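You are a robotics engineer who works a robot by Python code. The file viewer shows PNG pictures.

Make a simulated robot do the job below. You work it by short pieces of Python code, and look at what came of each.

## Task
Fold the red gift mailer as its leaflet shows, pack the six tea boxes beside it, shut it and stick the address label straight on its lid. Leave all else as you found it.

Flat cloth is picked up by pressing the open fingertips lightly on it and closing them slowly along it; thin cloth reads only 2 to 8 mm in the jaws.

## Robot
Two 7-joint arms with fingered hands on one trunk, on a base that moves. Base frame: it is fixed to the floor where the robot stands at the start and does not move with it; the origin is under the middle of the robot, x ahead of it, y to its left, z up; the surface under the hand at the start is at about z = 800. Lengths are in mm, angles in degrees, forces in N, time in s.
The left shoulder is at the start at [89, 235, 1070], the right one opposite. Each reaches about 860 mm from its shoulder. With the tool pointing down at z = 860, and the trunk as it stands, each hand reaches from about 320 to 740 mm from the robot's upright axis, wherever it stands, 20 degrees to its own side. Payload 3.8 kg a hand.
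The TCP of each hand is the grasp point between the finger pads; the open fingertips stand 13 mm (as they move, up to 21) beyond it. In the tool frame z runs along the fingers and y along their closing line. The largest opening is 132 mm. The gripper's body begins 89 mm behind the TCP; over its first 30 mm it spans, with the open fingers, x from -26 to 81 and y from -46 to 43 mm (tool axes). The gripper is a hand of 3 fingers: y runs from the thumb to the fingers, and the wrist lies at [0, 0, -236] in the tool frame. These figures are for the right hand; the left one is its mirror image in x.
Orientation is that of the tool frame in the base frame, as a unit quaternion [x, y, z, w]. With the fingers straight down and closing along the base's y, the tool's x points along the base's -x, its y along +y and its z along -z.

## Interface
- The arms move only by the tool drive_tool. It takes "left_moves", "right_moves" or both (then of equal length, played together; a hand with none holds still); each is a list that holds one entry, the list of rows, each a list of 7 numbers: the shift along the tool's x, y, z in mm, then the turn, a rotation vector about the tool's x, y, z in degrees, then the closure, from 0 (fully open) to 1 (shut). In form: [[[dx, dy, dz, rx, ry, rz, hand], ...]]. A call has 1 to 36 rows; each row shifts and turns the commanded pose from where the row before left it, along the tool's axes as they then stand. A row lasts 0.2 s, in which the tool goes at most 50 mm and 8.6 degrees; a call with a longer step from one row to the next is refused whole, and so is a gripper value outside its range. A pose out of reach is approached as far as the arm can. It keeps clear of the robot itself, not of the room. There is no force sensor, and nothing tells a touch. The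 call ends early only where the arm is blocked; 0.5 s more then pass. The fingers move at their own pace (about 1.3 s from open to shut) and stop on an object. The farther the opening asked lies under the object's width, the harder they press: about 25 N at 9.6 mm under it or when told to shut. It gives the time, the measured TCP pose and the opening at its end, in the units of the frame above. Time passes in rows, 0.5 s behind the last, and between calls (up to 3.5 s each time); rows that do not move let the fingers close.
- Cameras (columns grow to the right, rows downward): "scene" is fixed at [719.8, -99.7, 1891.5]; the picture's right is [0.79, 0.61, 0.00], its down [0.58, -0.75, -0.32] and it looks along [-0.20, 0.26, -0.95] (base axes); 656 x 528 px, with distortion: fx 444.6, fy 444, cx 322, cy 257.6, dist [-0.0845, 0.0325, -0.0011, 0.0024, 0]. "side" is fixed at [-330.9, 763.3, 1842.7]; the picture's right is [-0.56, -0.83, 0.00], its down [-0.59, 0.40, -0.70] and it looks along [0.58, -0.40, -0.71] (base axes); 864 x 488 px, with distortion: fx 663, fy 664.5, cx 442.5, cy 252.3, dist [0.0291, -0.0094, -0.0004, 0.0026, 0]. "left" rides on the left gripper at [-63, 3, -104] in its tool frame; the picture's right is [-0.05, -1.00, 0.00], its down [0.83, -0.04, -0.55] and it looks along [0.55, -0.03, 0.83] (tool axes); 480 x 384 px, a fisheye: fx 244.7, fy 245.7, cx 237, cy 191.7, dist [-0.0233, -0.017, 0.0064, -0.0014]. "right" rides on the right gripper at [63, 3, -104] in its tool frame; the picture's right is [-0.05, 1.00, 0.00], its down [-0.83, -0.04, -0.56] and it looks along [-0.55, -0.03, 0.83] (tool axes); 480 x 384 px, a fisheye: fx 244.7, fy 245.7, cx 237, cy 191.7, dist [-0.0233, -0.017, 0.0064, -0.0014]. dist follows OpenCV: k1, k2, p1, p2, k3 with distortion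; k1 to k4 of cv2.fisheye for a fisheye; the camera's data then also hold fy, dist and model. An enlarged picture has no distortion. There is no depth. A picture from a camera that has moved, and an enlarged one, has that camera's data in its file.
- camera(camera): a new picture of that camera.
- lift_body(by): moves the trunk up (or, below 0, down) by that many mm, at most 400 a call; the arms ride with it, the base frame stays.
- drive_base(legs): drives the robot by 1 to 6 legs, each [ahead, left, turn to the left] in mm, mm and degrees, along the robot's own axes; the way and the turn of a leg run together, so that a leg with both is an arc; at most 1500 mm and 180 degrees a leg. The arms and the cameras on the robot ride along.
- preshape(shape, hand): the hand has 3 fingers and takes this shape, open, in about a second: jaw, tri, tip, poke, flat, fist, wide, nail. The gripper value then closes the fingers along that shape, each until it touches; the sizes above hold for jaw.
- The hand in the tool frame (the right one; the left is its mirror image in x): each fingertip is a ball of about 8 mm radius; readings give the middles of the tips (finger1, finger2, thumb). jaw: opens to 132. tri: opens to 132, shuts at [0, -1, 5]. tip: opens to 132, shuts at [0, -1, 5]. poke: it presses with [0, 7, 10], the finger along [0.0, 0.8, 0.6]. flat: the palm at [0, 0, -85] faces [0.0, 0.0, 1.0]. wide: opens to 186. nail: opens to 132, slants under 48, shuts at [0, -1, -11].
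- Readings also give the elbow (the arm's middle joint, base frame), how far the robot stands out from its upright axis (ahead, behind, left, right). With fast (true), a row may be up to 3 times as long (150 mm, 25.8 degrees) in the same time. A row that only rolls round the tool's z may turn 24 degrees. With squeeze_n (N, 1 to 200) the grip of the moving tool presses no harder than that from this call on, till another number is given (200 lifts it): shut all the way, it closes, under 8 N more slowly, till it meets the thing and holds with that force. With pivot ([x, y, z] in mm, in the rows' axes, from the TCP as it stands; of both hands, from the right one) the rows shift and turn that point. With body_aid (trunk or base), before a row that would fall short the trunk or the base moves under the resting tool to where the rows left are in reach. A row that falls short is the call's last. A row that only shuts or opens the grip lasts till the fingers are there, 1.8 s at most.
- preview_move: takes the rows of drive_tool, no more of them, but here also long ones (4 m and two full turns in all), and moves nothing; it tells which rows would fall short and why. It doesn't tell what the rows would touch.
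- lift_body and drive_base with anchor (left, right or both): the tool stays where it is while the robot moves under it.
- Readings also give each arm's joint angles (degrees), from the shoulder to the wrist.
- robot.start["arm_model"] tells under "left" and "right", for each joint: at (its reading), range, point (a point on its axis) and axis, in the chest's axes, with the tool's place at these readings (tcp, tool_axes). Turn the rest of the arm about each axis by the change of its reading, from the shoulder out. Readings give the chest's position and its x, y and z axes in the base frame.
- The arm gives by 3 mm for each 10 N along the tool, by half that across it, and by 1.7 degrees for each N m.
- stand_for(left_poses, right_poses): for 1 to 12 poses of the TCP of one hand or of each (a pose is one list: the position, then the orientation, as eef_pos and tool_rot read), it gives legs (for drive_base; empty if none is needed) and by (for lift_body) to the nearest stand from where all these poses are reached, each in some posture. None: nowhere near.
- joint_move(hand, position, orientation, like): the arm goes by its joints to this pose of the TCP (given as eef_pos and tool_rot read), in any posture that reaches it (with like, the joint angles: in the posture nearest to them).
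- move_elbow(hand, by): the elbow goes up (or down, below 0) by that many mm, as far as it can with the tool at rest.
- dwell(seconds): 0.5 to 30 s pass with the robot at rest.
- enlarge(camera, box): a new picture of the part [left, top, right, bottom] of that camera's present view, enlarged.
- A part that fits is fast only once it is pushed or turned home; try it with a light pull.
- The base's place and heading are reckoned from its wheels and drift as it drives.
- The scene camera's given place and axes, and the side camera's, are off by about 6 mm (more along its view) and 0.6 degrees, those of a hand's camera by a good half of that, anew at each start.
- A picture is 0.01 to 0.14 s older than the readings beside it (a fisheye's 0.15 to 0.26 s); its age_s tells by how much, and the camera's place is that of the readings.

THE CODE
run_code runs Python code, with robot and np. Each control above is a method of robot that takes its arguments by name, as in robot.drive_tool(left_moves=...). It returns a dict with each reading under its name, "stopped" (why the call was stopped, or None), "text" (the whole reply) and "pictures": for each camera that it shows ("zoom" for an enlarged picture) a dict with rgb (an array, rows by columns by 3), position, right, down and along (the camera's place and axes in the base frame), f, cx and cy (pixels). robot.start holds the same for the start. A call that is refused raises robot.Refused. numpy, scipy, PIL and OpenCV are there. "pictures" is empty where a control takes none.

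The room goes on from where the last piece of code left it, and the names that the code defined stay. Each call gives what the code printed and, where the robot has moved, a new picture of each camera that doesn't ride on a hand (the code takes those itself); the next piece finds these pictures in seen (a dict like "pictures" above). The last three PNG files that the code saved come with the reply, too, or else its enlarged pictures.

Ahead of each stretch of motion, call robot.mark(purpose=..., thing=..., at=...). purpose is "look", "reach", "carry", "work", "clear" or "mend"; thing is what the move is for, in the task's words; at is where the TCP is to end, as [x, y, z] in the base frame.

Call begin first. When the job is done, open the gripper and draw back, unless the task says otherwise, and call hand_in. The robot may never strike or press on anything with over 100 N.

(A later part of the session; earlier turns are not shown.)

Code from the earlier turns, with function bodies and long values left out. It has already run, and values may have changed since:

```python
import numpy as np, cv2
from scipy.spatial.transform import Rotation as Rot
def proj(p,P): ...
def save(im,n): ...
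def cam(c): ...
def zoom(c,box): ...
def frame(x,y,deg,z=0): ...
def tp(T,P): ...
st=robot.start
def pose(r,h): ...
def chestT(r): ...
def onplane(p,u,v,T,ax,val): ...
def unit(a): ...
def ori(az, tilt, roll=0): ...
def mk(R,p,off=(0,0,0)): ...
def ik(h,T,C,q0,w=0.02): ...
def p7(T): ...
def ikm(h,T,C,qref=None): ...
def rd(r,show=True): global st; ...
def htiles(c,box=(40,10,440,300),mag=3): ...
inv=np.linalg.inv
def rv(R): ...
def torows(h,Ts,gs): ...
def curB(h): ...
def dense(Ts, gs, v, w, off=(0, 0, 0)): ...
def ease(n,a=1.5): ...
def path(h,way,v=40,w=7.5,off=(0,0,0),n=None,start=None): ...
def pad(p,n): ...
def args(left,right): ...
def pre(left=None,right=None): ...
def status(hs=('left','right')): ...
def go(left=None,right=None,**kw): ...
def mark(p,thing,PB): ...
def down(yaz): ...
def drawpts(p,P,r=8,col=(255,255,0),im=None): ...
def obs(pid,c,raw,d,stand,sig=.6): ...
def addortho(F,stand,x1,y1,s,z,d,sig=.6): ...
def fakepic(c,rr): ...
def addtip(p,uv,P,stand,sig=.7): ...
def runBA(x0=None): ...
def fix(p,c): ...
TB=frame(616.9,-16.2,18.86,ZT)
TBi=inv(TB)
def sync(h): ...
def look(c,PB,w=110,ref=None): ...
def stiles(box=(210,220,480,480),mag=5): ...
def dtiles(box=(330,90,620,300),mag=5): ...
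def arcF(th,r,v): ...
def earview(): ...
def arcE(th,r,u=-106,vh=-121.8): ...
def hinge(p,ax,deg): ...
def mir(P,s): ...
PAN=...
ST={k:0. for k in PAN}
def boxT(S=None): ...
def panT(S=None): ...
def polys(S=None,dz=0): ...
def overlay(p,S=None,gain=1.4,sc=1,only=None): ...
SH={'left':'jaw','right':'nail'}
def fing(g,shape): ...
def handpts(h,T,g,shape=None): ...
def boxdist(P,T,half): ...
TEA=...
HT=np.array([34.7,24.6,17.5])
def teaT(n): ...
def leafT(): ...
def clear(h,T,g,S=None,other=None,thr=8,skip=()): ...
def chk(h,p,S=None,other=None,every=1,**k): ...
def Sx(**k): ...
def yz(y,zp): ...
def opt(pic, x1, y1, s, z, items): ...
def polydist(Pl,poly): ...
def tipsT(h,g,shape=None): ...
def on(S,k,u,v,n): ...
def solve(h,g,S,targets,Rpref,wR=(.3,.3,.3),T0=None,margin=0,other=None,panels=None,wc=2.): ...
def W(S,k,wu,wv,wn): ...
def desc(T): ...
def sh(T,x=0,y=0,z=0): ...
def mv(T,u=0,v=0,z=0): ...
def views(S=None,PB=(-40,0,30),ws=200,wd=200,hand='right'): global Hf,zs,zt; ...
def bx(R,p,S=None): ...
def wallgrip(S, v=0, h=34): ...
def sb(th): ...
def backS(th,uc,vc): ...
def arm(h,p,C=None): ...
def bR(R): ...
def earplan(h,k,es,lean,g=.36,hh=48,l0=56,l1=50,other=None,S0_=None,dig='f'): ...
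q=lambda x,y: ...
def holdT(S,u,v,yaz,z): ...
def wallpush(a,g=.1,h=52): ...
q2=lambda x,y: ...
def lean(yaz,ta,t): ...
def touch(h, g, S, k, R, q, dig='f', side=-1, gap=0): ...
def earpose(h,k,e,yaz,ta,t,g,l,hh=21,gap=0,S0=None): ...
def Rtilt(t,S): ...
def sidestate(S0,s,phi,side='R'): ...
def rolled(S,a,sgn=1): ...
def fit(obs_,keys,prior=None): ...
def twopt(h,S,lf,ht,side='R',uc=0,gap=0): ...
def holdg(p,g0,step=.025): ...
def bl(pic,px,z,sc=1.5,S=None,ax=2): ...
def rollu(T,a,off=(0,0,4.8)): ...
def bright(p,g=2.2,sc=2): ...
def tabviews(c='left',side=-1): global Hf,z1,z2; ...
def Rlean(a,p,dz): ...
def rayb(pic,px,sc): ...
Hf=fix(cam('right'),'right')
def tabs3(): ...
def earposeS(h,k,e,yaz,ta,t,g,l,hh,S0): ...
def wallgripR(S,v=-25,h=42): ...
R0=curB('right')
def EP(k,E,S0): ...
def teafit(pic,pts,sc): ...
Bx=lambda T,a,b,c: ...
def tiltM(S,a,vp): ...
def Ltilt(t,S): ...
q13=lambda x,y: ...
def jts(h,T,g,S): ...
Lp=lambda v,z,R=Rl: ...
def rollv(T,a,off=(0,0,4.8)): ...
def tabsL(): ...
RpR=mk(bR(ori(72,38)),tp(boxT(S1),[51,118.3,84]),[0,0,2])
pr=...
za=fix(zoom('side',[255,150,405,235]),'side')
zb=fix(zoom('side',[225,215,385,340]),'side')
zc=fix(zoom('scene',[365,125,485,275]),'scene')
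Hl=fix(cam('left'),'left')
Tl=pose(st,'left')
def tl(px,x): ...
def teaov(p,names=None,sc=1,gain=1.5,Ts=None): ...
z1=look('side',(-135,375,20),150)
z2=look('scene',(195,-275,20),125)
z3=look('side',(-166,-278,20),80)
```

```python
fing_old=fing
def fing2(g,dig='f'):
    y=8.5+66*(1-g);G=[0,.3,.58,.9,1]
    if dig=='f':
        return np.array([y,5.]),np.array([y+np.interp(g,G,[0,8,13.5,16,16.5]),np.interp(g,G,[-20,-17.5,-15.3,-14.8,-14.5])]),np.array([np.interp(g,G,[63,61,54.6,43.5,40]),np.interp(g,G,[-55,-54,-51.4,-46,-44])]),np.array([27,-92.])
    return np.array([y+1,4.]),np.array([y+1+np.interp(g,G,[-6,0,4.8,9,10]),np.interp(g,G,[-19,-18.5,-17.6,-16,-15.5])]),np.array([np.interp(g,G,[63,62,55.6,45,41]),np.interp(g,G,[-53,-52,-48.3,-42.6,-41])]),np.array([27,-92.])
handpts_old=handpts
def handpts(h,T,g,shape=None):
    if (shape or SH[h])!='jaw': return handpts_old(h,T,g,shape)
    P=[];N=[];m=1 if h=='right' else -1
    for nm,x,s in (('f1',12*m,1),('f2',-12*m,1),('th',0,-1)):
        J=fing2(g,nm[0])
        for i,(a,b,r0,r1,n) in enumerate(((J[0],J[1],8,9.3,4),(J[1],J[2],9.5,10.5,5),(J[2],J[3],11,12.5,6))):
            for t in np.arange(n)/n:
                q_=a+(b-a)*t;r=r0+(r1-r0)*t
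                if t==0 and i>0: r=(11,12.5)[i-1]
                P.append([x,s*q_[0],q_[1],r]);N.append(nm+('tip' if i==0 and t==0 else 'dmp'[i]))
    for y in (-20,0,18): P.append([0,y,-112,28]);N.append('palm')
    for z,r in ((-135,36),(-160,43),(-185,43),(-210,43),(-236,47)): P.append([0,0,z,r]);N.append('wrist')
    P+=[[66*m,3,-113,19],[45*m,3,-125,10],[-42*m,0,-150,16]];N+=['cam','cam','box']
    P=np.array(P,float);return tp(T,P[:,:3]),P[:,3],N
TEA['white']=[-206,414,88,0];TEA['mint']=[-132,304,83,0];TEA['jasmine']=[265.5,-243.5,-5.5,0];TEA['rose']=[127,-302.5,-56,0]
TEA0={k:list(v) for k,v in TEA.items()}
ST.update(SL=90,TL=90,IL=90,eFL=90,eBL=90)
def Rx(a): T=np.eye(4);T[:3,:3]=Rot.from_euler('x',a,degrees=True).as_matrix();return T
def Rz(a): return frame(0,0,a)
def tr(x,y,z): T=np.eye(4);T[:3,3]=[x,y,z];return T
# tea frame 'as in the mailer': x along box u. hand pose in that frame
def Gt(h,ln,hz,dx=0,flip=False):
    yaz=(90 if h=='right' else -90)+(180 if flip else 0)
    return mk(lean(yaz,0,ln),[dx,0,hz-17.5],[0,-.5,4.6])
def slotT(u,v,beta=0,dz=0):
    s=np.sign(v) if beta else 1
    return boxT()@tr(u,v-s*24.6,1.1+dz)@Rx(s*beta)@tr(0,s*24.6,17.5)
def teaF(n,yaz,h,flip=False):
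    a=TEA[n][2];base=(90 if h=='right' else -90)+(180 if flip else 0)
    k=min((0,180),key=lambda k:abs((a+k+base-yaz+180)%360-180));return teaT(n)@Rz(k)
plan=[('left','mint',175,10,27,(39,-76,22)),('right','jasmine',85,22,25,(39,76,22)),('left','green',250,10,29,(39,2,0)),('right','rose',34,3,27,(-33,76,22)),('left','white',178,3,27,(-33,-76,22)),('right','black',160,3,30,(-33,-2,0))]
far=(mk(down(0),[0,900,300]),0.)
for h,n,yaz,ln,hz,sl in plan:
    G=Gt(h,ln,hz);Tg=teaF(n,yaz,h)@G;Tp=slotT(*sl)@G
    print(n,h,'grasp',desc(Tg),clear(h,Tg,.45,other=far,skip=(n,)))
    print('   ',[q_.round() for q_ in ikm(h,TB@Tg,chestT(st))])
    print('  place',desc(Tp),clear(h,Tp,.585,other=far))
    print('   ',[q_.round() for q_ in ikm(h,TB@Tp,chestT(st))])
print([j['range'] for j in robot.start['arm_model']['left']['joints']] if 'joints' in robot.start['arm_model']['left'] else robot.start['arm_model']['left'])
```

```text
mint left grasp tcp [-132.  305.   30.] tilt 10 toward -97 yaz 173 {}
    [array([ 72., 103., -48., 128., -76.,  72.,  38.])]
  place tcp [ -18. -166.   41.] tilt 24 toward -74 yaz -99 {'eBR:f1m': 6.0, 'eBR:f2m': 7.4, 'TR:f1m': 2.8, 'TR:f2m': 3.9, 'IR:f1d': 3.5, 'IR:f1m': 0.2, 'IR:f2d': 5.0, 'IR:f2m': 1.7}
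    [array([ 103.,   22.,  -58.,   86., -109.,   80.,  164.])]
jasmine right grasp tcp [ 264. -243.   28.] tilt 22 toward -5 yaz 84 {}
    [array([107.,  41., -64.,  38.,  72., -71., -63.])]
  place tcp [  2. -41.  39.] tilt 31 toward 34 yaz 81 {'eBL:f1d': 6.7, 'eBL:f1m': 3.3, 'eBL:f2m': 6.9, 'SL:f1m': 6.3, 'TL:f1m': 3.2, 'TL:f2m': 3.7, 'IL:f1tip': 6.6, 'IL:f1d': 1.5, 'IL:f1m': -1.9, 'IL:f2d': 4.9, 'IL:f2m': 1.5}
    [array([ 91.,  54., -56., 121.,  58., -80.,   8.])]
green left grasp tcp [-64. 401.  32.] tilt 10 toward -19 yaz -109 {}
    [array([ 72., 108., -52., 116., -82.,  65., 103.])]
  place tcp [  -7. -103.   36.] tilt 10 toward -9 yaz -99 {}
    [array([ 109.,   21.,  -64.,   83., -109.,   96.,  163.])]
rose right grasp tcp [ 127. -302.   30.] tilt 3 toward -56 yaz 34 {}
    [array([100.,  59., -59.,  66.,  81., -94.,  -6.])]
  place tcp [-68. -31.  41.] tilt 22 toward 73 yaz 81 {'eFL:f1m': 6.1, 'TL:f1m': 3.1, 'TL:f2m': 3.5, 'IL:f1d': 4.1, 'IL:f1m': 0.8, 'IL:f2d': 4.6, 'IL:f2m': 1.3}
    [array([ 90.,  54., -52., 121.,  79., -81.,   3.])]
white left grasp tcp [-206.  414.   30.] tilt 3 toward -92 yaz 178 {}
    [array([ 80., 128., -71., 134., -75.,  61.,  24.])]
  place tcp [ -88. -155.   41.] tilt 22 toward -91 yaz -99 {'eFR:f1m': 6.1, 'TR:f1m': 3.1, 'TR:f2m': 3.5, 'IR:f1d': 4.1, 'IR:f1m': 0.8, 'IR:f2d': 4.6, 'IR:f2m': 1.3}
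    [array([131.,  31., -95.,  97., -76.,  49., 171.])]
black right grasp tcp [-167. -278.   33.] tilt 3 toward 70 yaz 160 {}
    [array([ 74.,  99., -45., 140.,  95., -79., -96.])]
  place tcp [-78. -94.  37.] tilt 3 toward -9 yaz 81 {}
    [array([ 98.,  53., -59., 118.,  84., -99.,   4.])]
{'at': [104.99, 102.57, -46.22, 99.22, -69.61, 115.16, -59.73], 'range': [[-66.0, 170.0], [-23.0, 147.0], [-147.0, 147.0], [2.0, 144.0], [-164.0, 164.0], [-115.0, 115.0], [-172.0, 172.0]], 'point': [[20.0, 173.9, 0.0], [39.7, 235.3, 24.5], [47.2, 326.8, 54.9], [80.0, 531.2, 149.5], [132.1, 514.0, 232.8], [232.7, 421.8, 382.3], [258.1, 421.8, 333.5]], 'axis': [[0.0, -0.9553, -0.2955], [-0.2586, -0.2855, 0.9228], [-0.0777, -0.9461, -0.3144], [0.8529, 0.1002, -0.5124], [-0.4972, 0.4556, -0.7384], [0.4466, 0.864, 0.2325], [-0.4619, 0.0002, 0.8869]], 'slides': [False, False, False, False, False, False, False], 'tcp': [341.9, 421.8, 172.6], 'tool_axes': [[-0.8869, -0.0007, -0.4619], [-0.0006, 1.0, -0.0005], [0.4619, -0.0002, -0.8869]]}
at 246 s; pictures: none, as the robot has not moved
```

```python
def armchk(h,p,S=None,every=1,keys=('lid','tuck','dR','dL'),thr=75):
    A=arm(h,p);Ts=panT(S);out=[]
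    for i,((T,g),(q_,e,err)) in enumerate(zip(p,A)):
        w=tp(T,[0,0,-236]);P=np.linspace(e,w,20)
        d={k:round(float(polydist(tp(inv(Ts[k]),P),PAN[k][3]).min())) for k in keys}
        d['leaf']=round(float(boxdist(P,leafT(),np.array([216,151,4])).min()))
        if i%every==0 or i==len(p)-1: print(i,q_.astype(int),'elb',e.astype(int),'wr',w.round().astype(int),err,{k:v for k,v in d.items() if v<thr})
    return A
plan=[('left','mint',175,8,27,(39,-75,25)),('right','jasmine',85,21,25,(39,75,25)),('left','white',178,8,29,(39,2,0)),('right','rose',34,3,27,(-33,75,25)),('left','green',250,3,27,(-33,-75,25)),('right','black',160,3,30,(-33,-2,0))]
PG={}
for h,n,yaz,ln,hz,sl in plan:
    G=Gt(h,ln,hz);PG[n]=(h,G,teaF(n,yaz,h)@G,slotT(*sl)@G,yaz,sl)
    print(n,clear(h,PG[n][3],.585,other=far,thr=7))
Tj=PG['jasmine'][2];Tm=PG['mint'][2]
HovJ=mv(Tj,-8,-6,62);HovM=mv(Tm,0,-4,62)
pr=path('right',[(mk(bR(ori(78,25)),[-25,-110,135]),.9),(mk(ori(82,10),[-45,-270,150]),.75),(mk(lean(84,20,8),[40,-385,150]),.6),(mk(lean(84,0,16),[185,-345,125]),.45),(HovJ,.4)],v=45,w=8)
L0=curB('left')
pl=path('left',[(mv(L0,0,1,45),.78),(mv(L0,-3,8,92),.7),(mk(lean(215,-80,9),[-85,170,135]),.5),(HovM,.4)],v=34,w=8)
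print(len(pl),len(pr))
chk('right',pr,other=pl,thr=15);chk('left',pl,other=pr,thr=6)
A=armchk('right',pr+[(Tj,.4)],every=2)
pre(pad(pl,len(pr)+2),pr+[(mv(Tj,-4,-3,31),.4),(Tj,.4)])
```

```text
mint {'IR:f1m': 5.1, 'IR:f2m': 6.7}
jasmine {'TL:f1m': 5.8, 'IL:f1d': 5.7, 'IL:f1m': 2.7, 'IL:f2m': 6.4}
white {}
rose {'IL:f1m': 5.6, 'IL:f2m': 6.2}
green {'IR:f1m': 5.6, 'IR:f2m': 6.2}
black {}
16 18
1 {'other:f1tip': 14.1, 'other:f1d': 14.3}
8 {'dR:f2m': 12.7, 'dR:f2p': 12.0}
0 [117  68 -79 114  92 -50  11] elb [-171 -424  325] wr [ -53 -150  305] 0.0 {}
2 [119  77 -77 116 105 -63  -2] elb [-207 -459  346] wr [ -61 -198  346] 0.0 {}
4 [120  85 -76 114 112 -75 -19] elb [-241 -487  354] wr [ -56 -253  370] 0.0 {}
6 [120  92 -77 111 113 -85 -35] elb [-274 -507  357] wr [ -51 -310  382] 0.0 {}
8 [118  94 -78 102 108 -88 -49] elb [-288 -515  355] wr [ -28 -369  384] 0.0 {}
10 [118  88 -79  87 102 -86 -58] elb [-256 -498  349] wr [  22 -393  382] 0.0 {}
12 [118  75 -80  71  97 -82 -61] elb [-200 -455  338] wr [  85 -368  366] 0.0 {}
14 [118  61 -82  55  93 -76 -64] elb [-151 -395  322] wr [ 138 -323  341] 0.0 {}
16 [118  49 -83  43  90 -72 -63] elb [-121 -331  306] wr [ 168 -255  315] 0.0 {'tuck': 74}
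18 [113  41 -83  35  89 -66 -64] elb [-111 -301  269] wr [ 180 -235  248] 0.0 {'lid': 51, 'tuck': 43, 'dR': 51}
every row is in reach
left fingertips at the last pose, as now bent (base frame): [[372.0, 233.0, 887.0], [377.0, 210.0, 891.0], [416.0, 231.0, 890.0]]
right fingertips at the last pose, as now bent (base frame): [[933.0, -162.0, 822.0], [955.0, -157.0, 830.0], [943.0, -161.0, 829.0]]
at 249 s; pictures: scene, side
```

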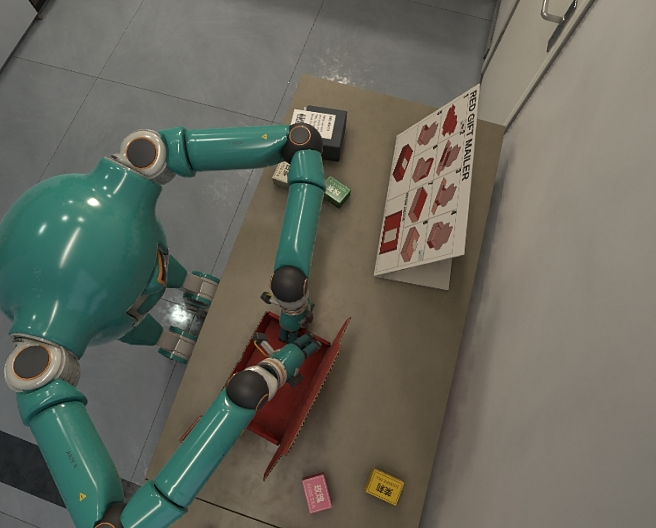

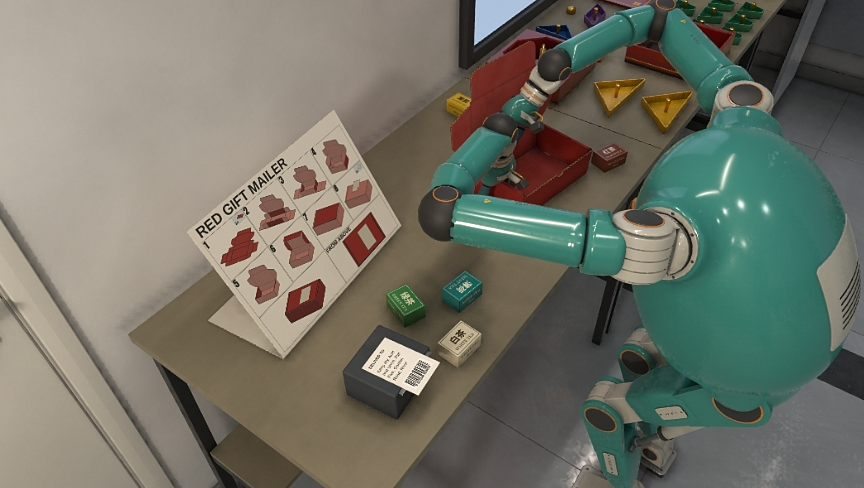

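```python
def Gt(h,ln,hz,dx=0,flip=False,gam=0):
    yaz=(90 if h=='right' else -90)+(180 if flip else 0)
    return mk(Rx(gam)[:3,:3]@lean(yaz,0,ln),[dx,0,hz-17.5],[0,-.5,4.6])
G=Gt('right',21,21.5,gam=9);PG['jasmine']=('right',G,teaF('jasmine',85,'right')@G,slotT(39,75,22)@G,85,(39,75,22))
print(clear('right',PG['jasmine'][3],.585,other=far,thr=7),clear('right',PG['jasmine'][2],.45,other=far,thr=7))
Tj=PG['jasmine'][2];HovJ=mv(Tj,-10,-10,64)
pr=path('right',[(mk(bR(ori(78,25)),[-25,-110,135]),.9),(mk(ori(82,12),[-50,-275,150]),.75),(mk(lean(84,40,10),[35,-398,155]),.6),(mk(lean(84,20,18),[185,-350,130]),.45),(HovJ,.42)],v=45,w=8)
pl=path('left',[(mv(L0,0,1,45),.78),(mv(L0,-3,8,92),.7),(mk(lean(215,-80,9),[-85,170,135]),.5),(HovM,.42)],v=34,w=8)
pl=[(L0,.8)]+pl
print(len(pl),len(pr))
chk('right',pr,other=pl,thr=15);chk('left',pl,other=pr,thr=6)
A=armchk('right',pr+[(Tj,.4)],every=6)
r=robot.preview_move(**args(None,pr+[(mv(Tj,-4,-3,31),.4),(Tj,.4)]));print(r['text'][:200])
if 'every row' in r['text']:
    mark('reach','mint and jasmine tea boxes',HovM)
    go(pl,pr)
    zt=look('scene',(-45,-98,40),170);save(overlay(zt,ST,sc=1.5),'a')
    Hl=fix(cam('left'),'left');Hr=fix(cam('right'),'right')
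    save(np.hstack([teaov(Hl,['mint','white','green'],sc=1.7,gain=1.2),teaov(Hr,['jasmine'],sc=1.7,gain=1.3)]),'b')
    zs=look('side',(-45,-98,40),190);save(overlay(zs,ST,sc=1.3),'c')
```

```text
{'table:thtip': 6.2, 'floor:thtip': 4.0, 'TL:f1m': 6.5, 'IL:f1d': 5.9, 'IL:f1m': 3.4} {'table:thtip': 7.0}
17 18
0 {'table:thtip': 4.8}
0 [117  68 -79 114  93 -50  11] elb [-171 -424  325] wr [ -52 -150  305] 0.0 {}
6 [119  94 -77 112 114 -84 -37] elb [-287 -514  356] wr [ -57 -325  381] 0.0 {}
12 [116  78 -79  70 102 -80 -66] elb [-210 -466  336] wr [  79 -399  370] 0.0 {}
18 [111  45 -81  37  96 -63 -67] elb [-117 -324  263] wr [ 176 -270  242] 0.0 {'lid': 73, 'tuck': 72, 'dR': 56}
every row is in reach
right fingertips at the last pose, as now bent (base frame): [[933.0, -161.0, 819.0], [955.0, -158.0, 827.0], [944.0, -161.0, 826.0]]
t 255.5
left tcp [-131.9  301.    90.8] err [ 0.5  0.3 -1.6] rot [0.  0.2 0.1] w 74.7 
   tips [[-176.6, 317.5, 85.0], [-179.0, 293.8, 87.9], [-84.6, 295.0, 87.5]] tool [[-11.7, 46.4, 4.4], [12.3, 45.9, 4.8], [-0.2, -47.7, 3.2]] 
   q [ 94. 104. -61. 128. -70.  79.  41.] elbow [-347.  534.  344.]
right tcp [ 253.1 -253.    88.5] err [-0.7  0.5 -0.1] rot [-0.  -0.1  0.1] w 76.7 
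   tips [[247.6, -205.6, 87.2], [270.5, -207.8, 94.8], [250.3, -299.4, 78.2]] tool [[12.3, 45.9, 4.5], [-11.9, 47.0, 5.7], [-0.4, -47.5, 3.3]] 
   q [114.  51. -77.  44.  94. -68. -64.] elbow [-127. -347.  296.]
at 255 s; pictures: scene, side, a.png, b.png, c.png
```

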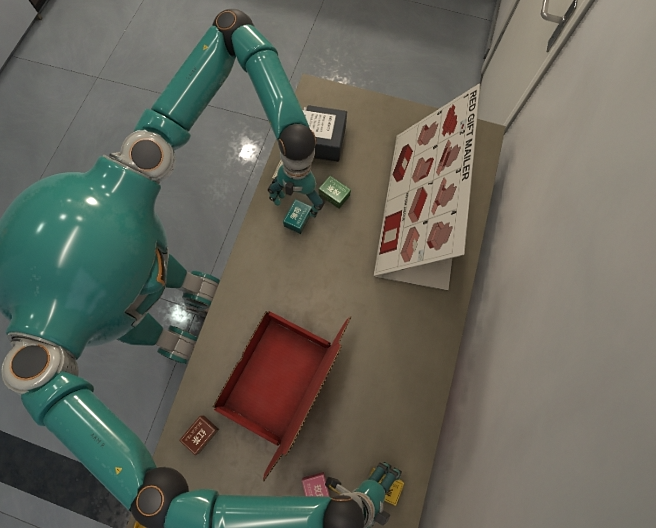

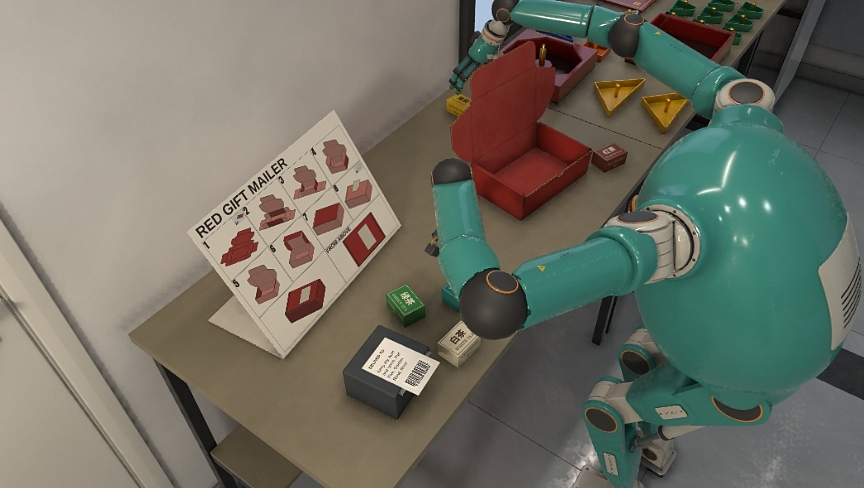

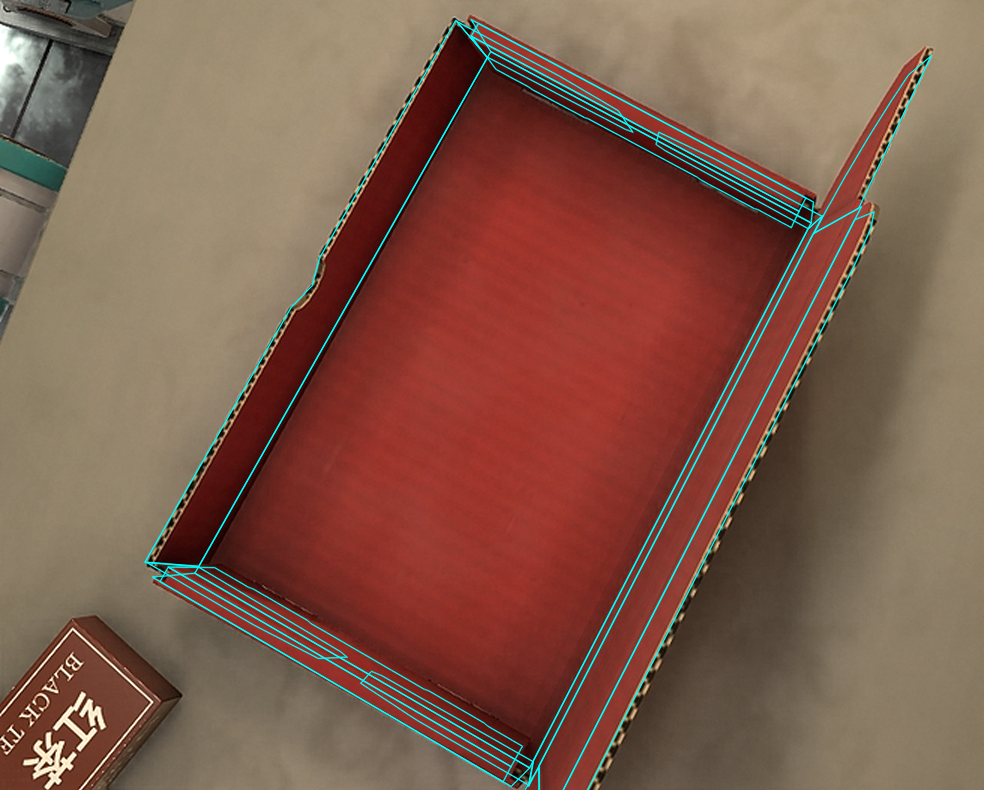

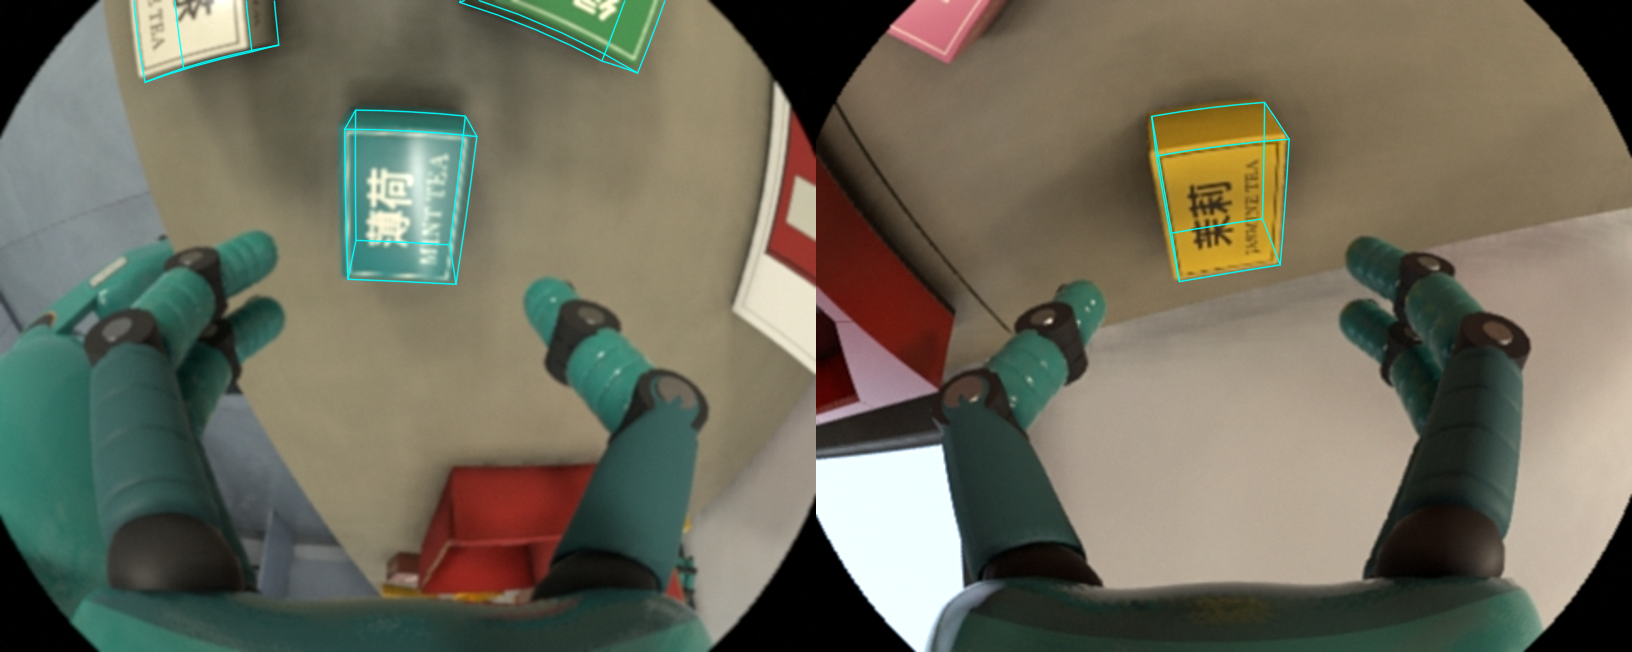

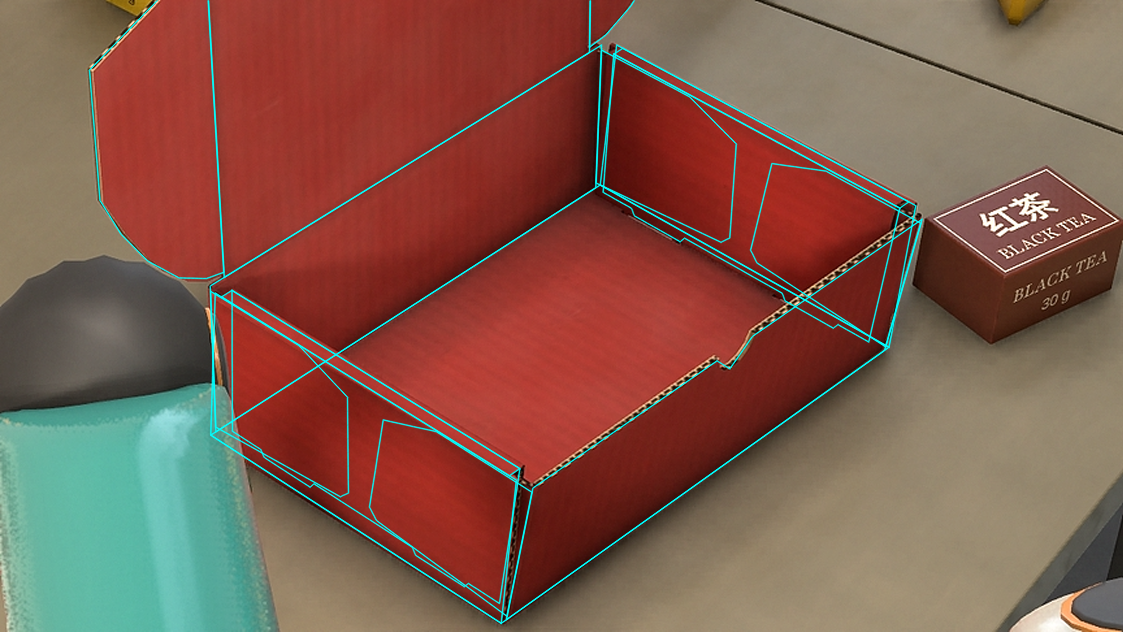

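```python
ST.update(u=-44.9,v=-98.2,yaw=-9.1)
Tm=mv(PG['mint'][2],-.5,-.3,1.2);Tj=mv(PG['jasmine'][2],.5,-1.3,.3)
pl=path('left',[(mv(Tm,0,-1,25),.45),(Tm,.5)],v=20,n=6);pr=path('right',[(mv(Tj,-2,-3,25),.45),(Tj,.5)],v=20,n=6)
pl+=[(Tm,1.)];pr+=[(Tj,1.)]
mark('reach','mint and jasmine tea boxes',Tm)
go(pl,pr,squeeze_n=10)
Hl=fix(cam('left'),'left');Hr=fix(cam('right'),'right')
save(np.hstack([teaov(Hl,['mint'],sc=1.7,gain=1.3),teaov(Hr,['jasmine'],sc=1.7,gain=1.4)]),'b')
```

```text
t 258.2
left tcp [-131.3  305.2   29.9] err [ 1.6  0.8 -1.7] rot [0.  0.2 0.1] w 46.3 
   tips [[-160.7, 320.9, 23.4], [-164.2, 297.5, 26.8], [-101.1, 300.5, 26.7]] tool [[-12.8, 31.1, 4.9], [11.1, 31.7, 4.8], [0.6, -30.5, 3.2]] 
   q [ 87. 103. -65. 129. -78.  71.  40.] elbow [-340.  536.  332.]
right tcp [ 263.4 -244.6   25.2] err [-1.   0.2  0.3] rot [ 0.  -0.1  0. ] w 45.1 
   tips [[256.9, -211.9, 20.5], [279.3, -214.5, 28.5], [262.3, -276.4, 16.8]] tool [[12.4, 30.8, 5.6], [-11.5, 31.6, 6.2], [-0.6, -32.7, 3.8]] 
   q [108.  45. -76.  38.  92. -64. -66.] elbow [-121. -327.  258.]
at 258 s; pictures: scene, side, b.png
```

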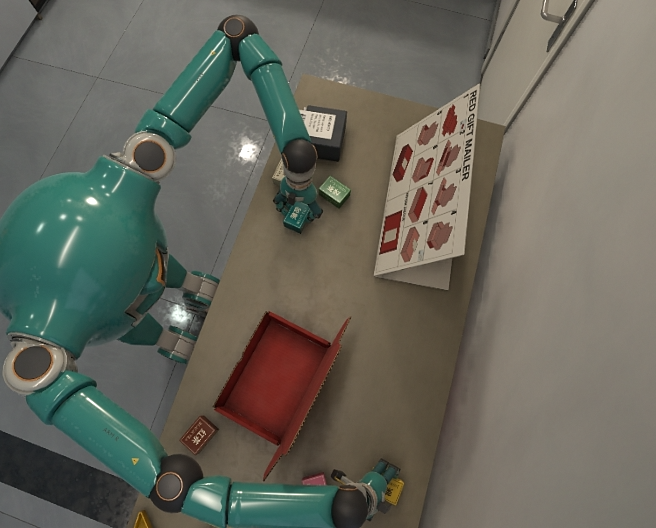

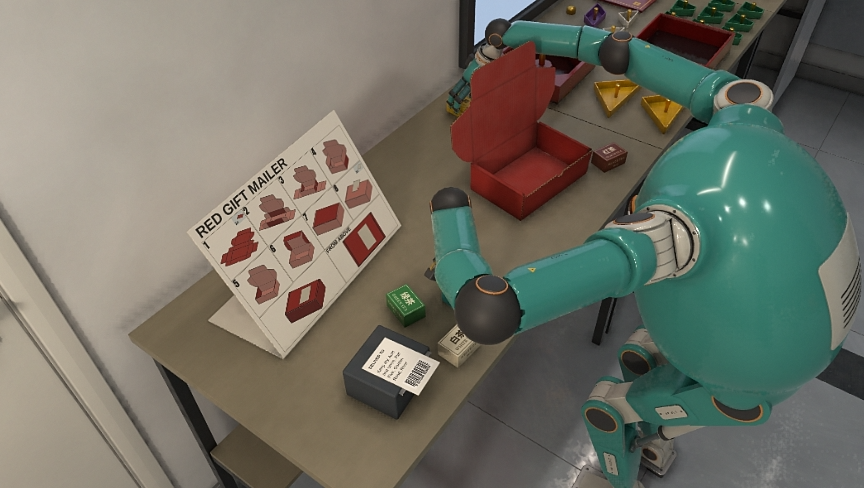

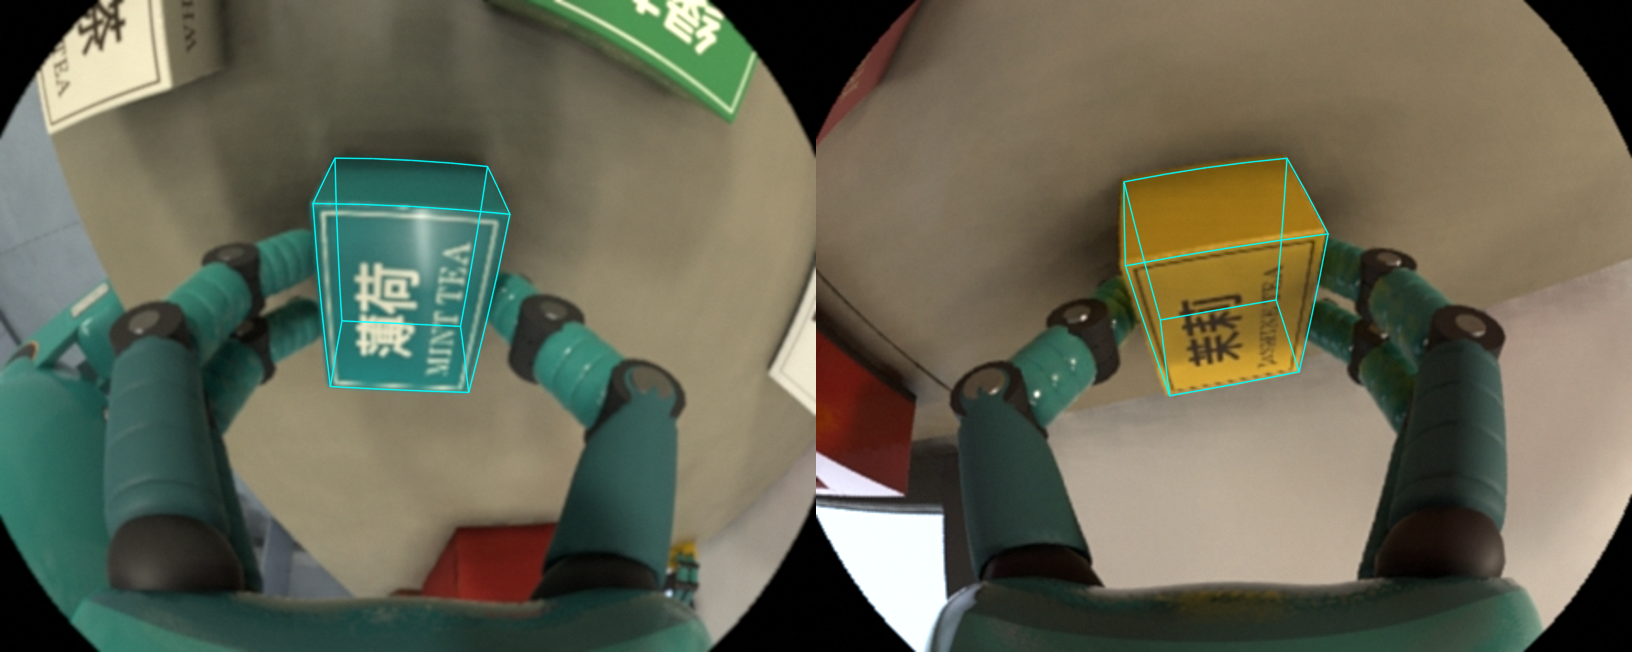

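```python
TEA['jasmine']=[264.9,-244.6,-5.5,0]
HELD={}
def take(h,n):
    HELD[h]=(n,inv(teaF(n,PG[n][4],h))@TBi@pose(st,h));TEA.pop(n)
take('left','mint');take('right','jasmine')
EDG=np.array([[a,b,c] for a in np.linspace(-1,1,7) for b in np.linspace(-1,1,5) for c in np.linspace(-1,1,3) if (abs(a)==1)+(abs(b)==1)+(abs(c)==1)>=2])*HT
def heldchk(h,p,thr=8,S=None):
    G=HELD[h][1];Ts=panT(S)
    for i,(T,g) in enumerate(p):
        P=tp(T@inv(G),EDG);o={k:round(float(polydist(tp(inv(Tk),P),PAN[k][3]).min()),1) for k,Tk in Ts.items()}
        o.update({n:round(float(boxdist(P,teaT(n),HT).min()),1) for n in TEA});o['table']=round(P[:,2].min()+1.2,1)
        o={k:v for k,v in o.items() if v<thr}
        if o: print('held',i,o)
def gw(p,g): return [(T,g) for T,_ in p]
def placeT(h,u,v,beta,dz=0): return slotT(u,v,beta,dz)@HELD[h][1]
L0=curB('left');R0=curB('right')
Hv=placeT('left',35,-71,25,22)
wl=[mv(L0,0,-8,45),mk(lean(195,-80,12),[-112,215,125]),mk(bR(lean(250,-70,20)),[-55,30,140]),placeT('left',31,-52,25,80),Hv]
pl=path('left',wl,v=42,w=7.5)
RwT=mk(bR(lean(90,30,26)),[-45,-375,160])
wr=[mv(R0,-8,-14,60),mk(lean(84,20,24),[180,-355,135]),mk(lean(84,25,24),[55,-408,158]),RwT]
pr=path('right',wr,v=34,w=7.5)
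print(len(pl),len(pr))
chk('left',gw(pl,.64),other=pr,thr=10);heldchk('left',pl,12)
chk('right',gw(pr,.64),other=pl,thr=14);heldchk('right',pr,14)
A=armchk('left',pl+[(placeT('left',39,-75,25),1)],every=4);A=armchk('right',pr,every=4)
n=max(len(pl),len(pr));pre(pad(pl,n)+[(placeT('left',39,-75,25),1)],pad(pr,n+1))
```

```text
Traceback (most recent call last):
  File "code180", line 7, in <module>
    EDG=np.array([[a,b,c] for a in np.linspace(-1,1,7) for b in np.linspace(-1,1,5) for c in np.linspace(-1,1,3) if (abs(a)==1)+(abs(b)==1)+(abs(c)==1)>=2])*HT
        ~~~~~~~~~~~~~~~~~~~~~~~~~~~~~~~~~~~~~~~~~~~~~~~~~~~~~~~~~~~~~~~~~~~~~~~~~~~~~~~~~~~~~~~~~~~~~~~~~~~~~~~~~~~~~~~~~~~~~~~~~~~~~~~~~~~~~~~~~~~~~~~~~~~~^~~
ValueError: operands could not be broadcast together with shapes (0,) (3,)
at 258 s; pictures: none, as the robot has not moved
```

```python
EDG=np.array([[a,b,c] for a in np.linspace(-1,1,7) for b in np.linspace(-1,1,5) for c in np.linspace(-1,1,3) if int(abs(a)==1)+int(abs(b)==1)+int(abs(c)==1)>=2])*HT
def heldchk(h,p,thr=8,S=None):
    G=HELD[h][1];Ts=panT(S)
    for i,(T,g) in enumerate(p):
        P=tp(T@inv(G),EDG);o={k:round(float(polydist(tp(inv(Tk),P),PAN[k][3]).min()),1) for k,Tk in Ts.items()}
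        o.update({n:round(float(boxdist(P,teaT(n),HT).min()),1) for n in TEA});o['table']=round(float(P[:,2].min())+1.2,1)
        o={k:v for k,v in o.items() if v<thr}
        if o: print('held',i,o)
def gw(p,g): return [(T,g) for T,_ in p]
def placeT(h,u,v,beta,dz=0): return slotT(u,v,beta,dz)@HELD[h][1]
L0=curB('left');R0=curB('right')
Hv=placeT('left',35,-71,25,22)
wl=[mv(L0,0,-8,45),mk(lean(195,-80,12),[-112,215,125]),mk(bR(lean(250,-70,20)),[-55,30,140]),placeT('left',31,-52,25,80),Hv]
pl=path('left',wl,v=42,w=7.5)
RwT=mk(bR(lean(90,30,26)),[-45,-375,160])
wr=[mv(R0,-8,-14,60),mk(lean(84,20,24),[180,-355,135]),mk(lean(84,25,24),[55,-408,158]),RwT]
pr=path('right',wr,v=34,w=7.5)
print(len(pl),len(pr))
chk('left',gw(pl,.64),other=pr,thr=10);heldchk('left',pl,12)
chk('right',gw(pr,.64),other=pl,thr=14);heldchk('right',pr,14)
A=armchk('left',pl+[(placeT('left',39,-75,25),1)],every=4);A=armchk('right',pr,every=4)
n=max(len(pl),len(pr));pre(pad(pl,n)+[(placeT('left',39,-75,25),1)],pad(pr,n+1))
```

```text
18 15
held 17 {'B': 11.9}
0 [ 89 104 -63 129 -75  73  40] elb [-344  536  339] wr [-129  335  284] 0.0 {}
4 [102  92 -58 128 -71  81  78] elb [-282  513  334] wr [-120  262  356] 0.0 {}
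8 [110  73 -62 121 -75  80 118] elb [-196  450  323] wr [-89 173 364] 0.0 {}
12 [116  51 -67 106 -82  74 152] elb [-129  343  315] wr [-57  56 355] 0.0 {}
16 [115  31 -73  89 -90  66 165] elb [-106  239  278] wr [-37 -52 288] 0.0 {}
18 [112  29 -74  87 -93  63 164] elb [-107  231  257] wr [-34 -59 252] 0.0 {}
0 [110  45 -76  37  93 -65 -67] elb [-118 -326  268] wr [ 176 -272  258] 0.0 {'tuck': 74, 'dR': 66}
4 [112  65 -74  58  95 -71 -64] elb [-164 -418  312] wr [ 126 -349  338] 0.0 {}
8 [108  89 -71  83 102 -71 -64] elb [-261 -507  335] wr [  26 -431  367] 0.0 {}
12 [105 111 -71 113 106 -65 -55] elb [-380 -544  364] wr [-103 -432  374] 0.0 {}
14 [105 117 -70 122 104 -63 -48] elb [-409 -546  370] wr [-142 -412  372] 0.0 {}
every row is in reach
left fingertips at the last pose, as now bent (base frame): [[648.0, -207.0, 848.0], [671.0, -201.0, 851.0], [649.0, -148.0, 824.0]]
right fingertips at the last pose, as now bent (base frame): [[678.0, -358.0, 959.0], [700.0, -354.0, 968.0], [702.0, -417.0, 951.0]]
at 258 s; pictures: scene, side
```

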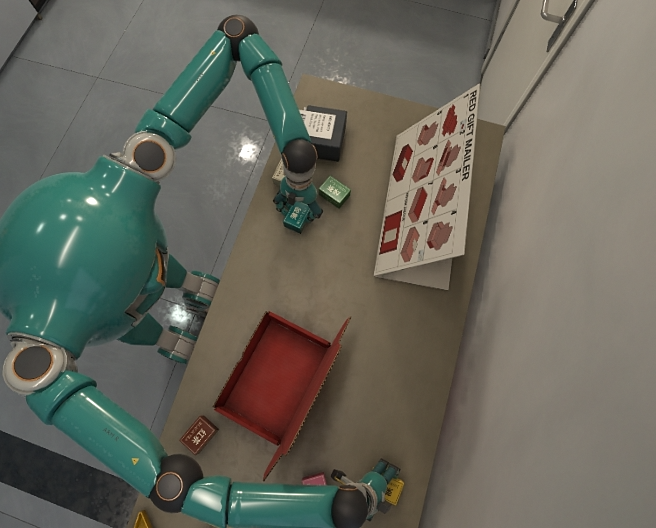

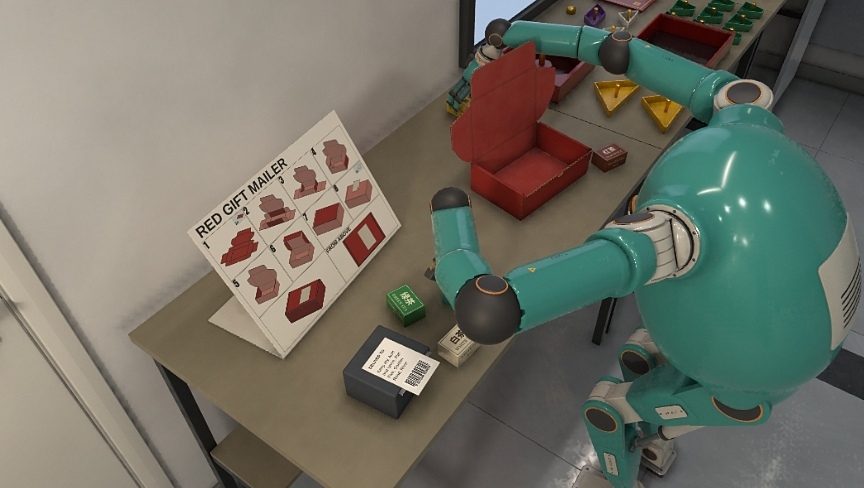

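```python
mark('carry','mint tea box',placeT('left',39,-75,25))
go(pl,pr)
def actT(h): return TBi@pose(st,h)@inv(HELD[h][1])
def heldview(h,PB=(-45,-110,30),w=150):
    global Hf,zs,zt
    Hf=fix(cam(h),h);im=teaov(Hf,Ts=[actT(h)]+[teaT(n) for n in TEA],sc=2,gain=1.7)
    ov=overlay(Hf,ST,sc=2,gain=1.7,only=['floor','IL','IR','B','F']);im=np.maximum(im,ov);save(im,'b')
    zs=look('side',PB,w);save(teaov(zs,Ts=[actT(h)]+[teaT(n) for n in TEA],gain=1.5),'a')
heldview('left')
Hr=fix(cam('right'),'right');save(teaov(Hr,Ts=[actT('right')]+[teaT(n) for n in TEA],sc=2,gain=1.4),'c')
```

```text
t 262.3
left tcp [ -20.2 -157.8   61. ] err [ 0.1  0.  -1.4] rot [ 0.2  0.1 -0.2] w 46.3 
   tips [[-37.0, -186.5, 68.2], [-13.5, -189.4, 71.5], [-15.0, -132.0, 45.3]] tool [[-12.8, 31.1, 4.9], [11.1, 31.7, 4.8], [0.6, -30.5, 3.2]] 
   q [114.  30. -73.  88. -91.  65. 165.] elbow [-106.  235.  271.]
right tcp [ -44.6 -375.6  157.7] err [ 0.4 -0.6 -2.3] rot [ 0.3 -0.3  0.1] w 45.0 
   tips [[-50.5, -343.0, 155.3], [-28.3, -346.7, 164.8], [-46.1, -406.8, 147.2]] tool [[12.4, 30.4, 5.0], [-11.9, 31.4, 5.1], [-0.6, -32.7, 3.8]] 
   q [105. 117. -70. 122. 105. -62. -49.] elbow [-410. -547.  369.]
at 262 s; pictures: scene, side, b.png, a.png, c.png
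```

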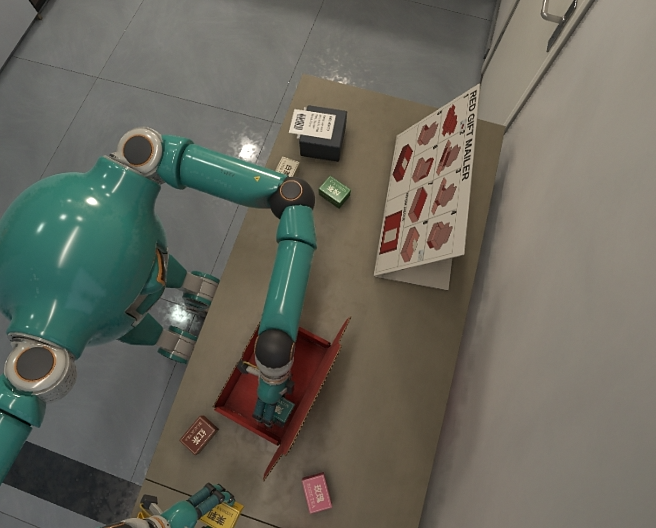

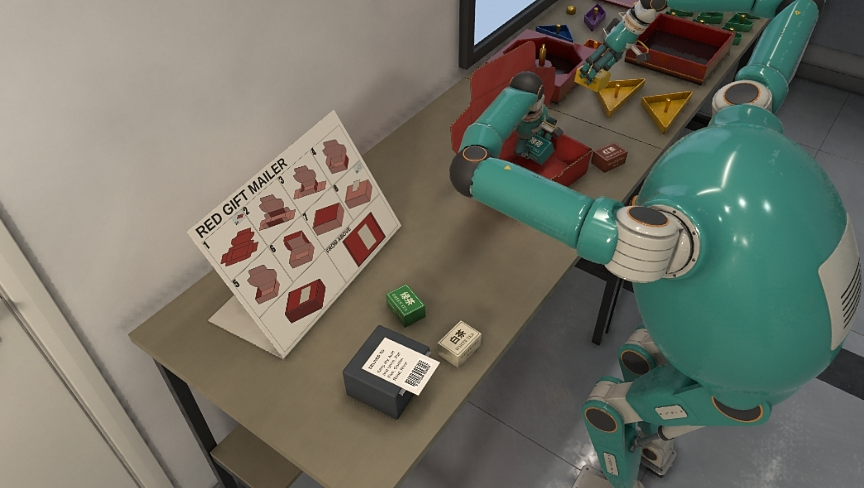

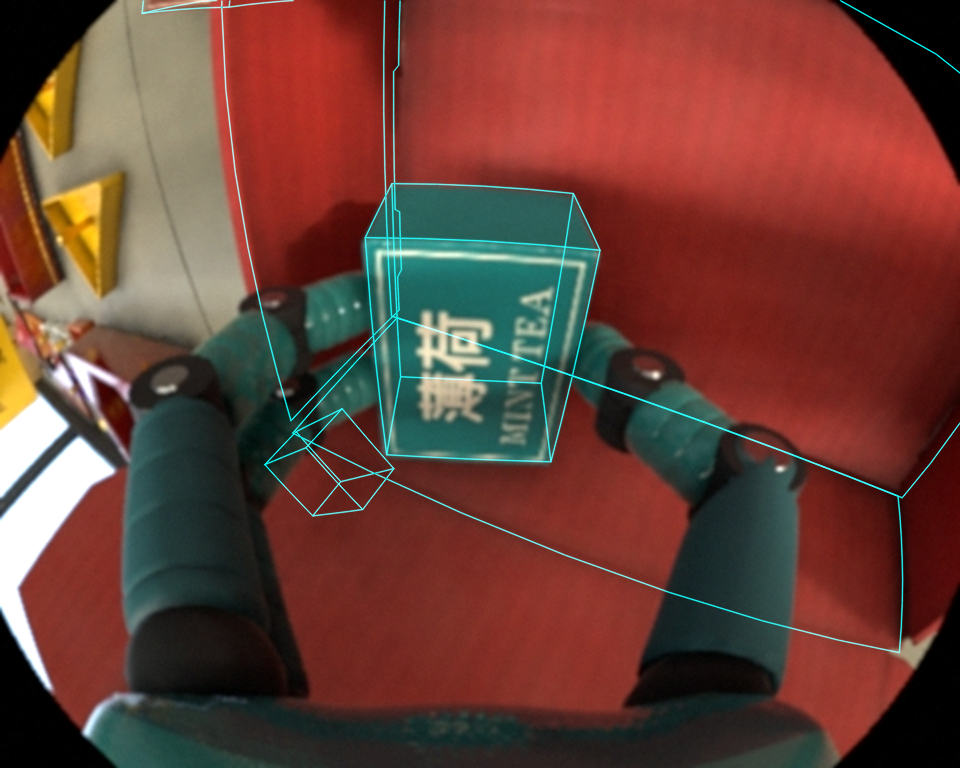

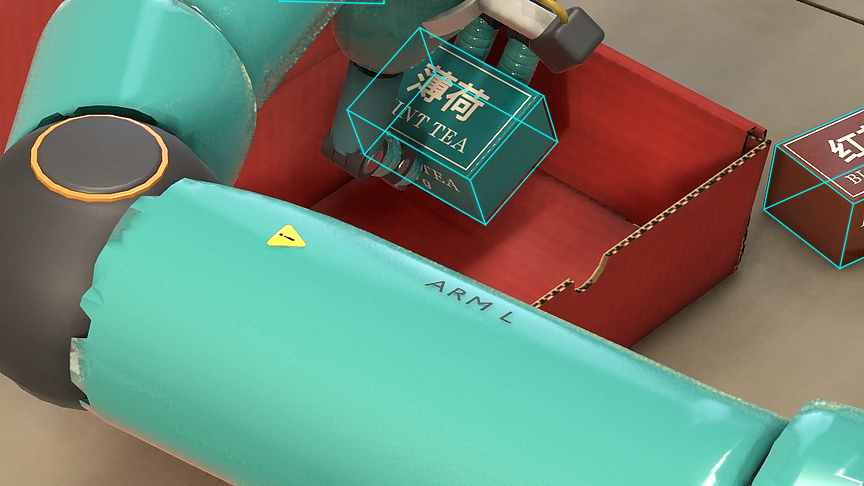

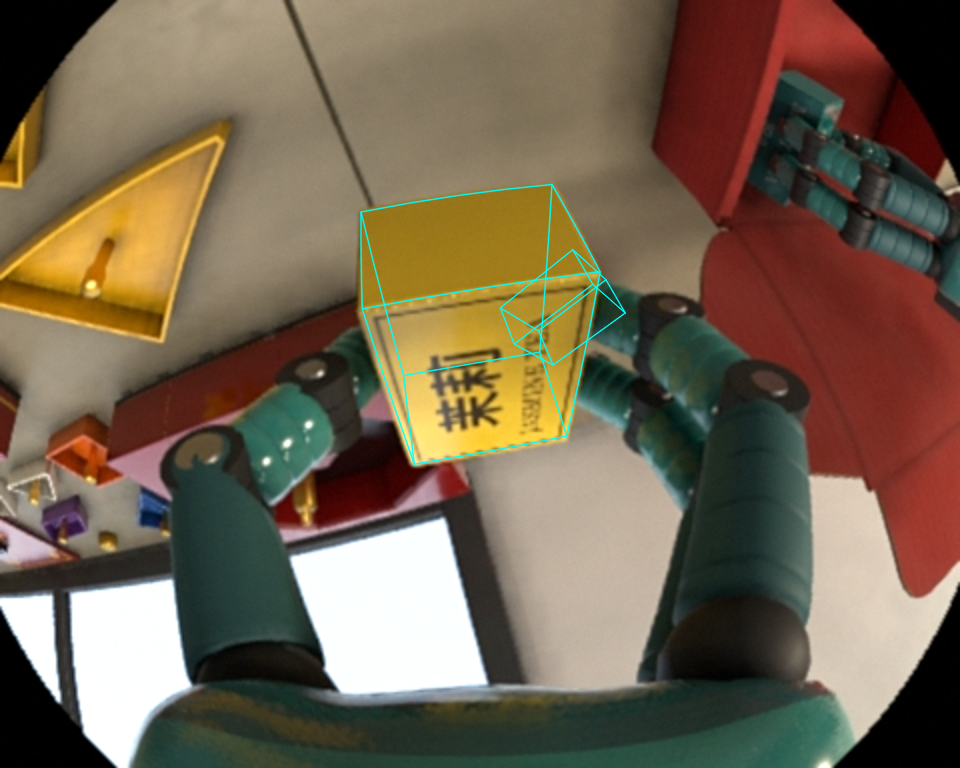

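```python
def release_path(h,Tp,g=.57):
    return [(Tp,g)]
def hover(n,dz=62,g=.42):
    h,G=PG[n][:2];return teaF(n,PG[n][4],h)@G, mv(teaF(n,PG[n][4],h)@G,0,0,dz)
Tp=placeT('left',40,-76.5,25,1.0)
pl1=path('left',[placeT('left',38,-75,25,8),Tp],v=9,n=4)+[(Tp,.57)]
TEA['mint']=[*tp(boxT(),[40,-76.5,0])[:2],ST['yaw'],2.3]
Tw,Hw=hover('white')
wl=[(sh(Tp,z=-22),.57),(Bx(sh(Tp,z=-70),-8,6,0),.55),(mk(bR(lean(255,-70,18)),[-50,-40,145]),.5),(mk(lean(215,-70,10),[-130,220,150]),.45),(Hw,.42)]
plA=[(sh(Tp,z=-4),.57),(sh(Tp,z=-11),.57)]
pl2=plA+path('left',wl,v=46,w=7.5,start=plA[-1])
Hv=placeT('right',35,71,22,22)
wr=[mk(bR(lean(90,30,28)),[-52,-250,152]),placeT('right',28,45,22,85),Hv]
pr2=[(curB('right'),1.)]*6+path('right',wr,v=34,w=7.5)
print(len(pl2),len(pr2))
n=max(len(pl2),len(pr2));pl2=pad(pl2,n);pr2=pad(pr2,n)
chk('left',pl2,other=pr2,thr=10,skip=('mint',));chk('right',gw(pr2,.64),other=pl2,thr=12);heldchk('right',pr2,10)
A=armchk('right',pr2,every=5)
print([round(np.linalg.norm(tp(a[0],[0,0,-236])-tp(b[0],[0,0,-236]))) for a,b in zip(pl2,pr2)])
```

```text
19 19
0 {'TR:f1m': 7.8, 'TR:f2m': 9.7, 'IR:f1d': 8.4, 'IR:f1m': 5.9, 'IR:f2d': 9.8, 'IR:f2m': 8.2}
0 [105 117 -69 122 104 -63 -48] elb [-409 -546  370] wr [-142 -412  372] 0.0 {}
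5 [105 117 -69 122 104 -63 -48] elb [-409 -546  370] wr [-142 -412  372] 0.0 {}
10 [109  98 -65 136  89 -69 -12] elb [-309 -527  353] wr [-155 -271  358] 0.0 {}
15 [107  73 -67 129  74 -61  12] elb [-195 -459  308] wr [-116 -170  311] 0.0 {}
18 [101  65 -71 125  62 -59  16] elb [-172 -434  267] wr [-104 -144  246] 0.0 {}
[387, 388, 391, 406, 423, 435, 441, 442, 444, 447, 454, 469, 490, 514, 537, 554, 573, 595, 605]
at 262 s; pictures: none, as the robot has not moved
```

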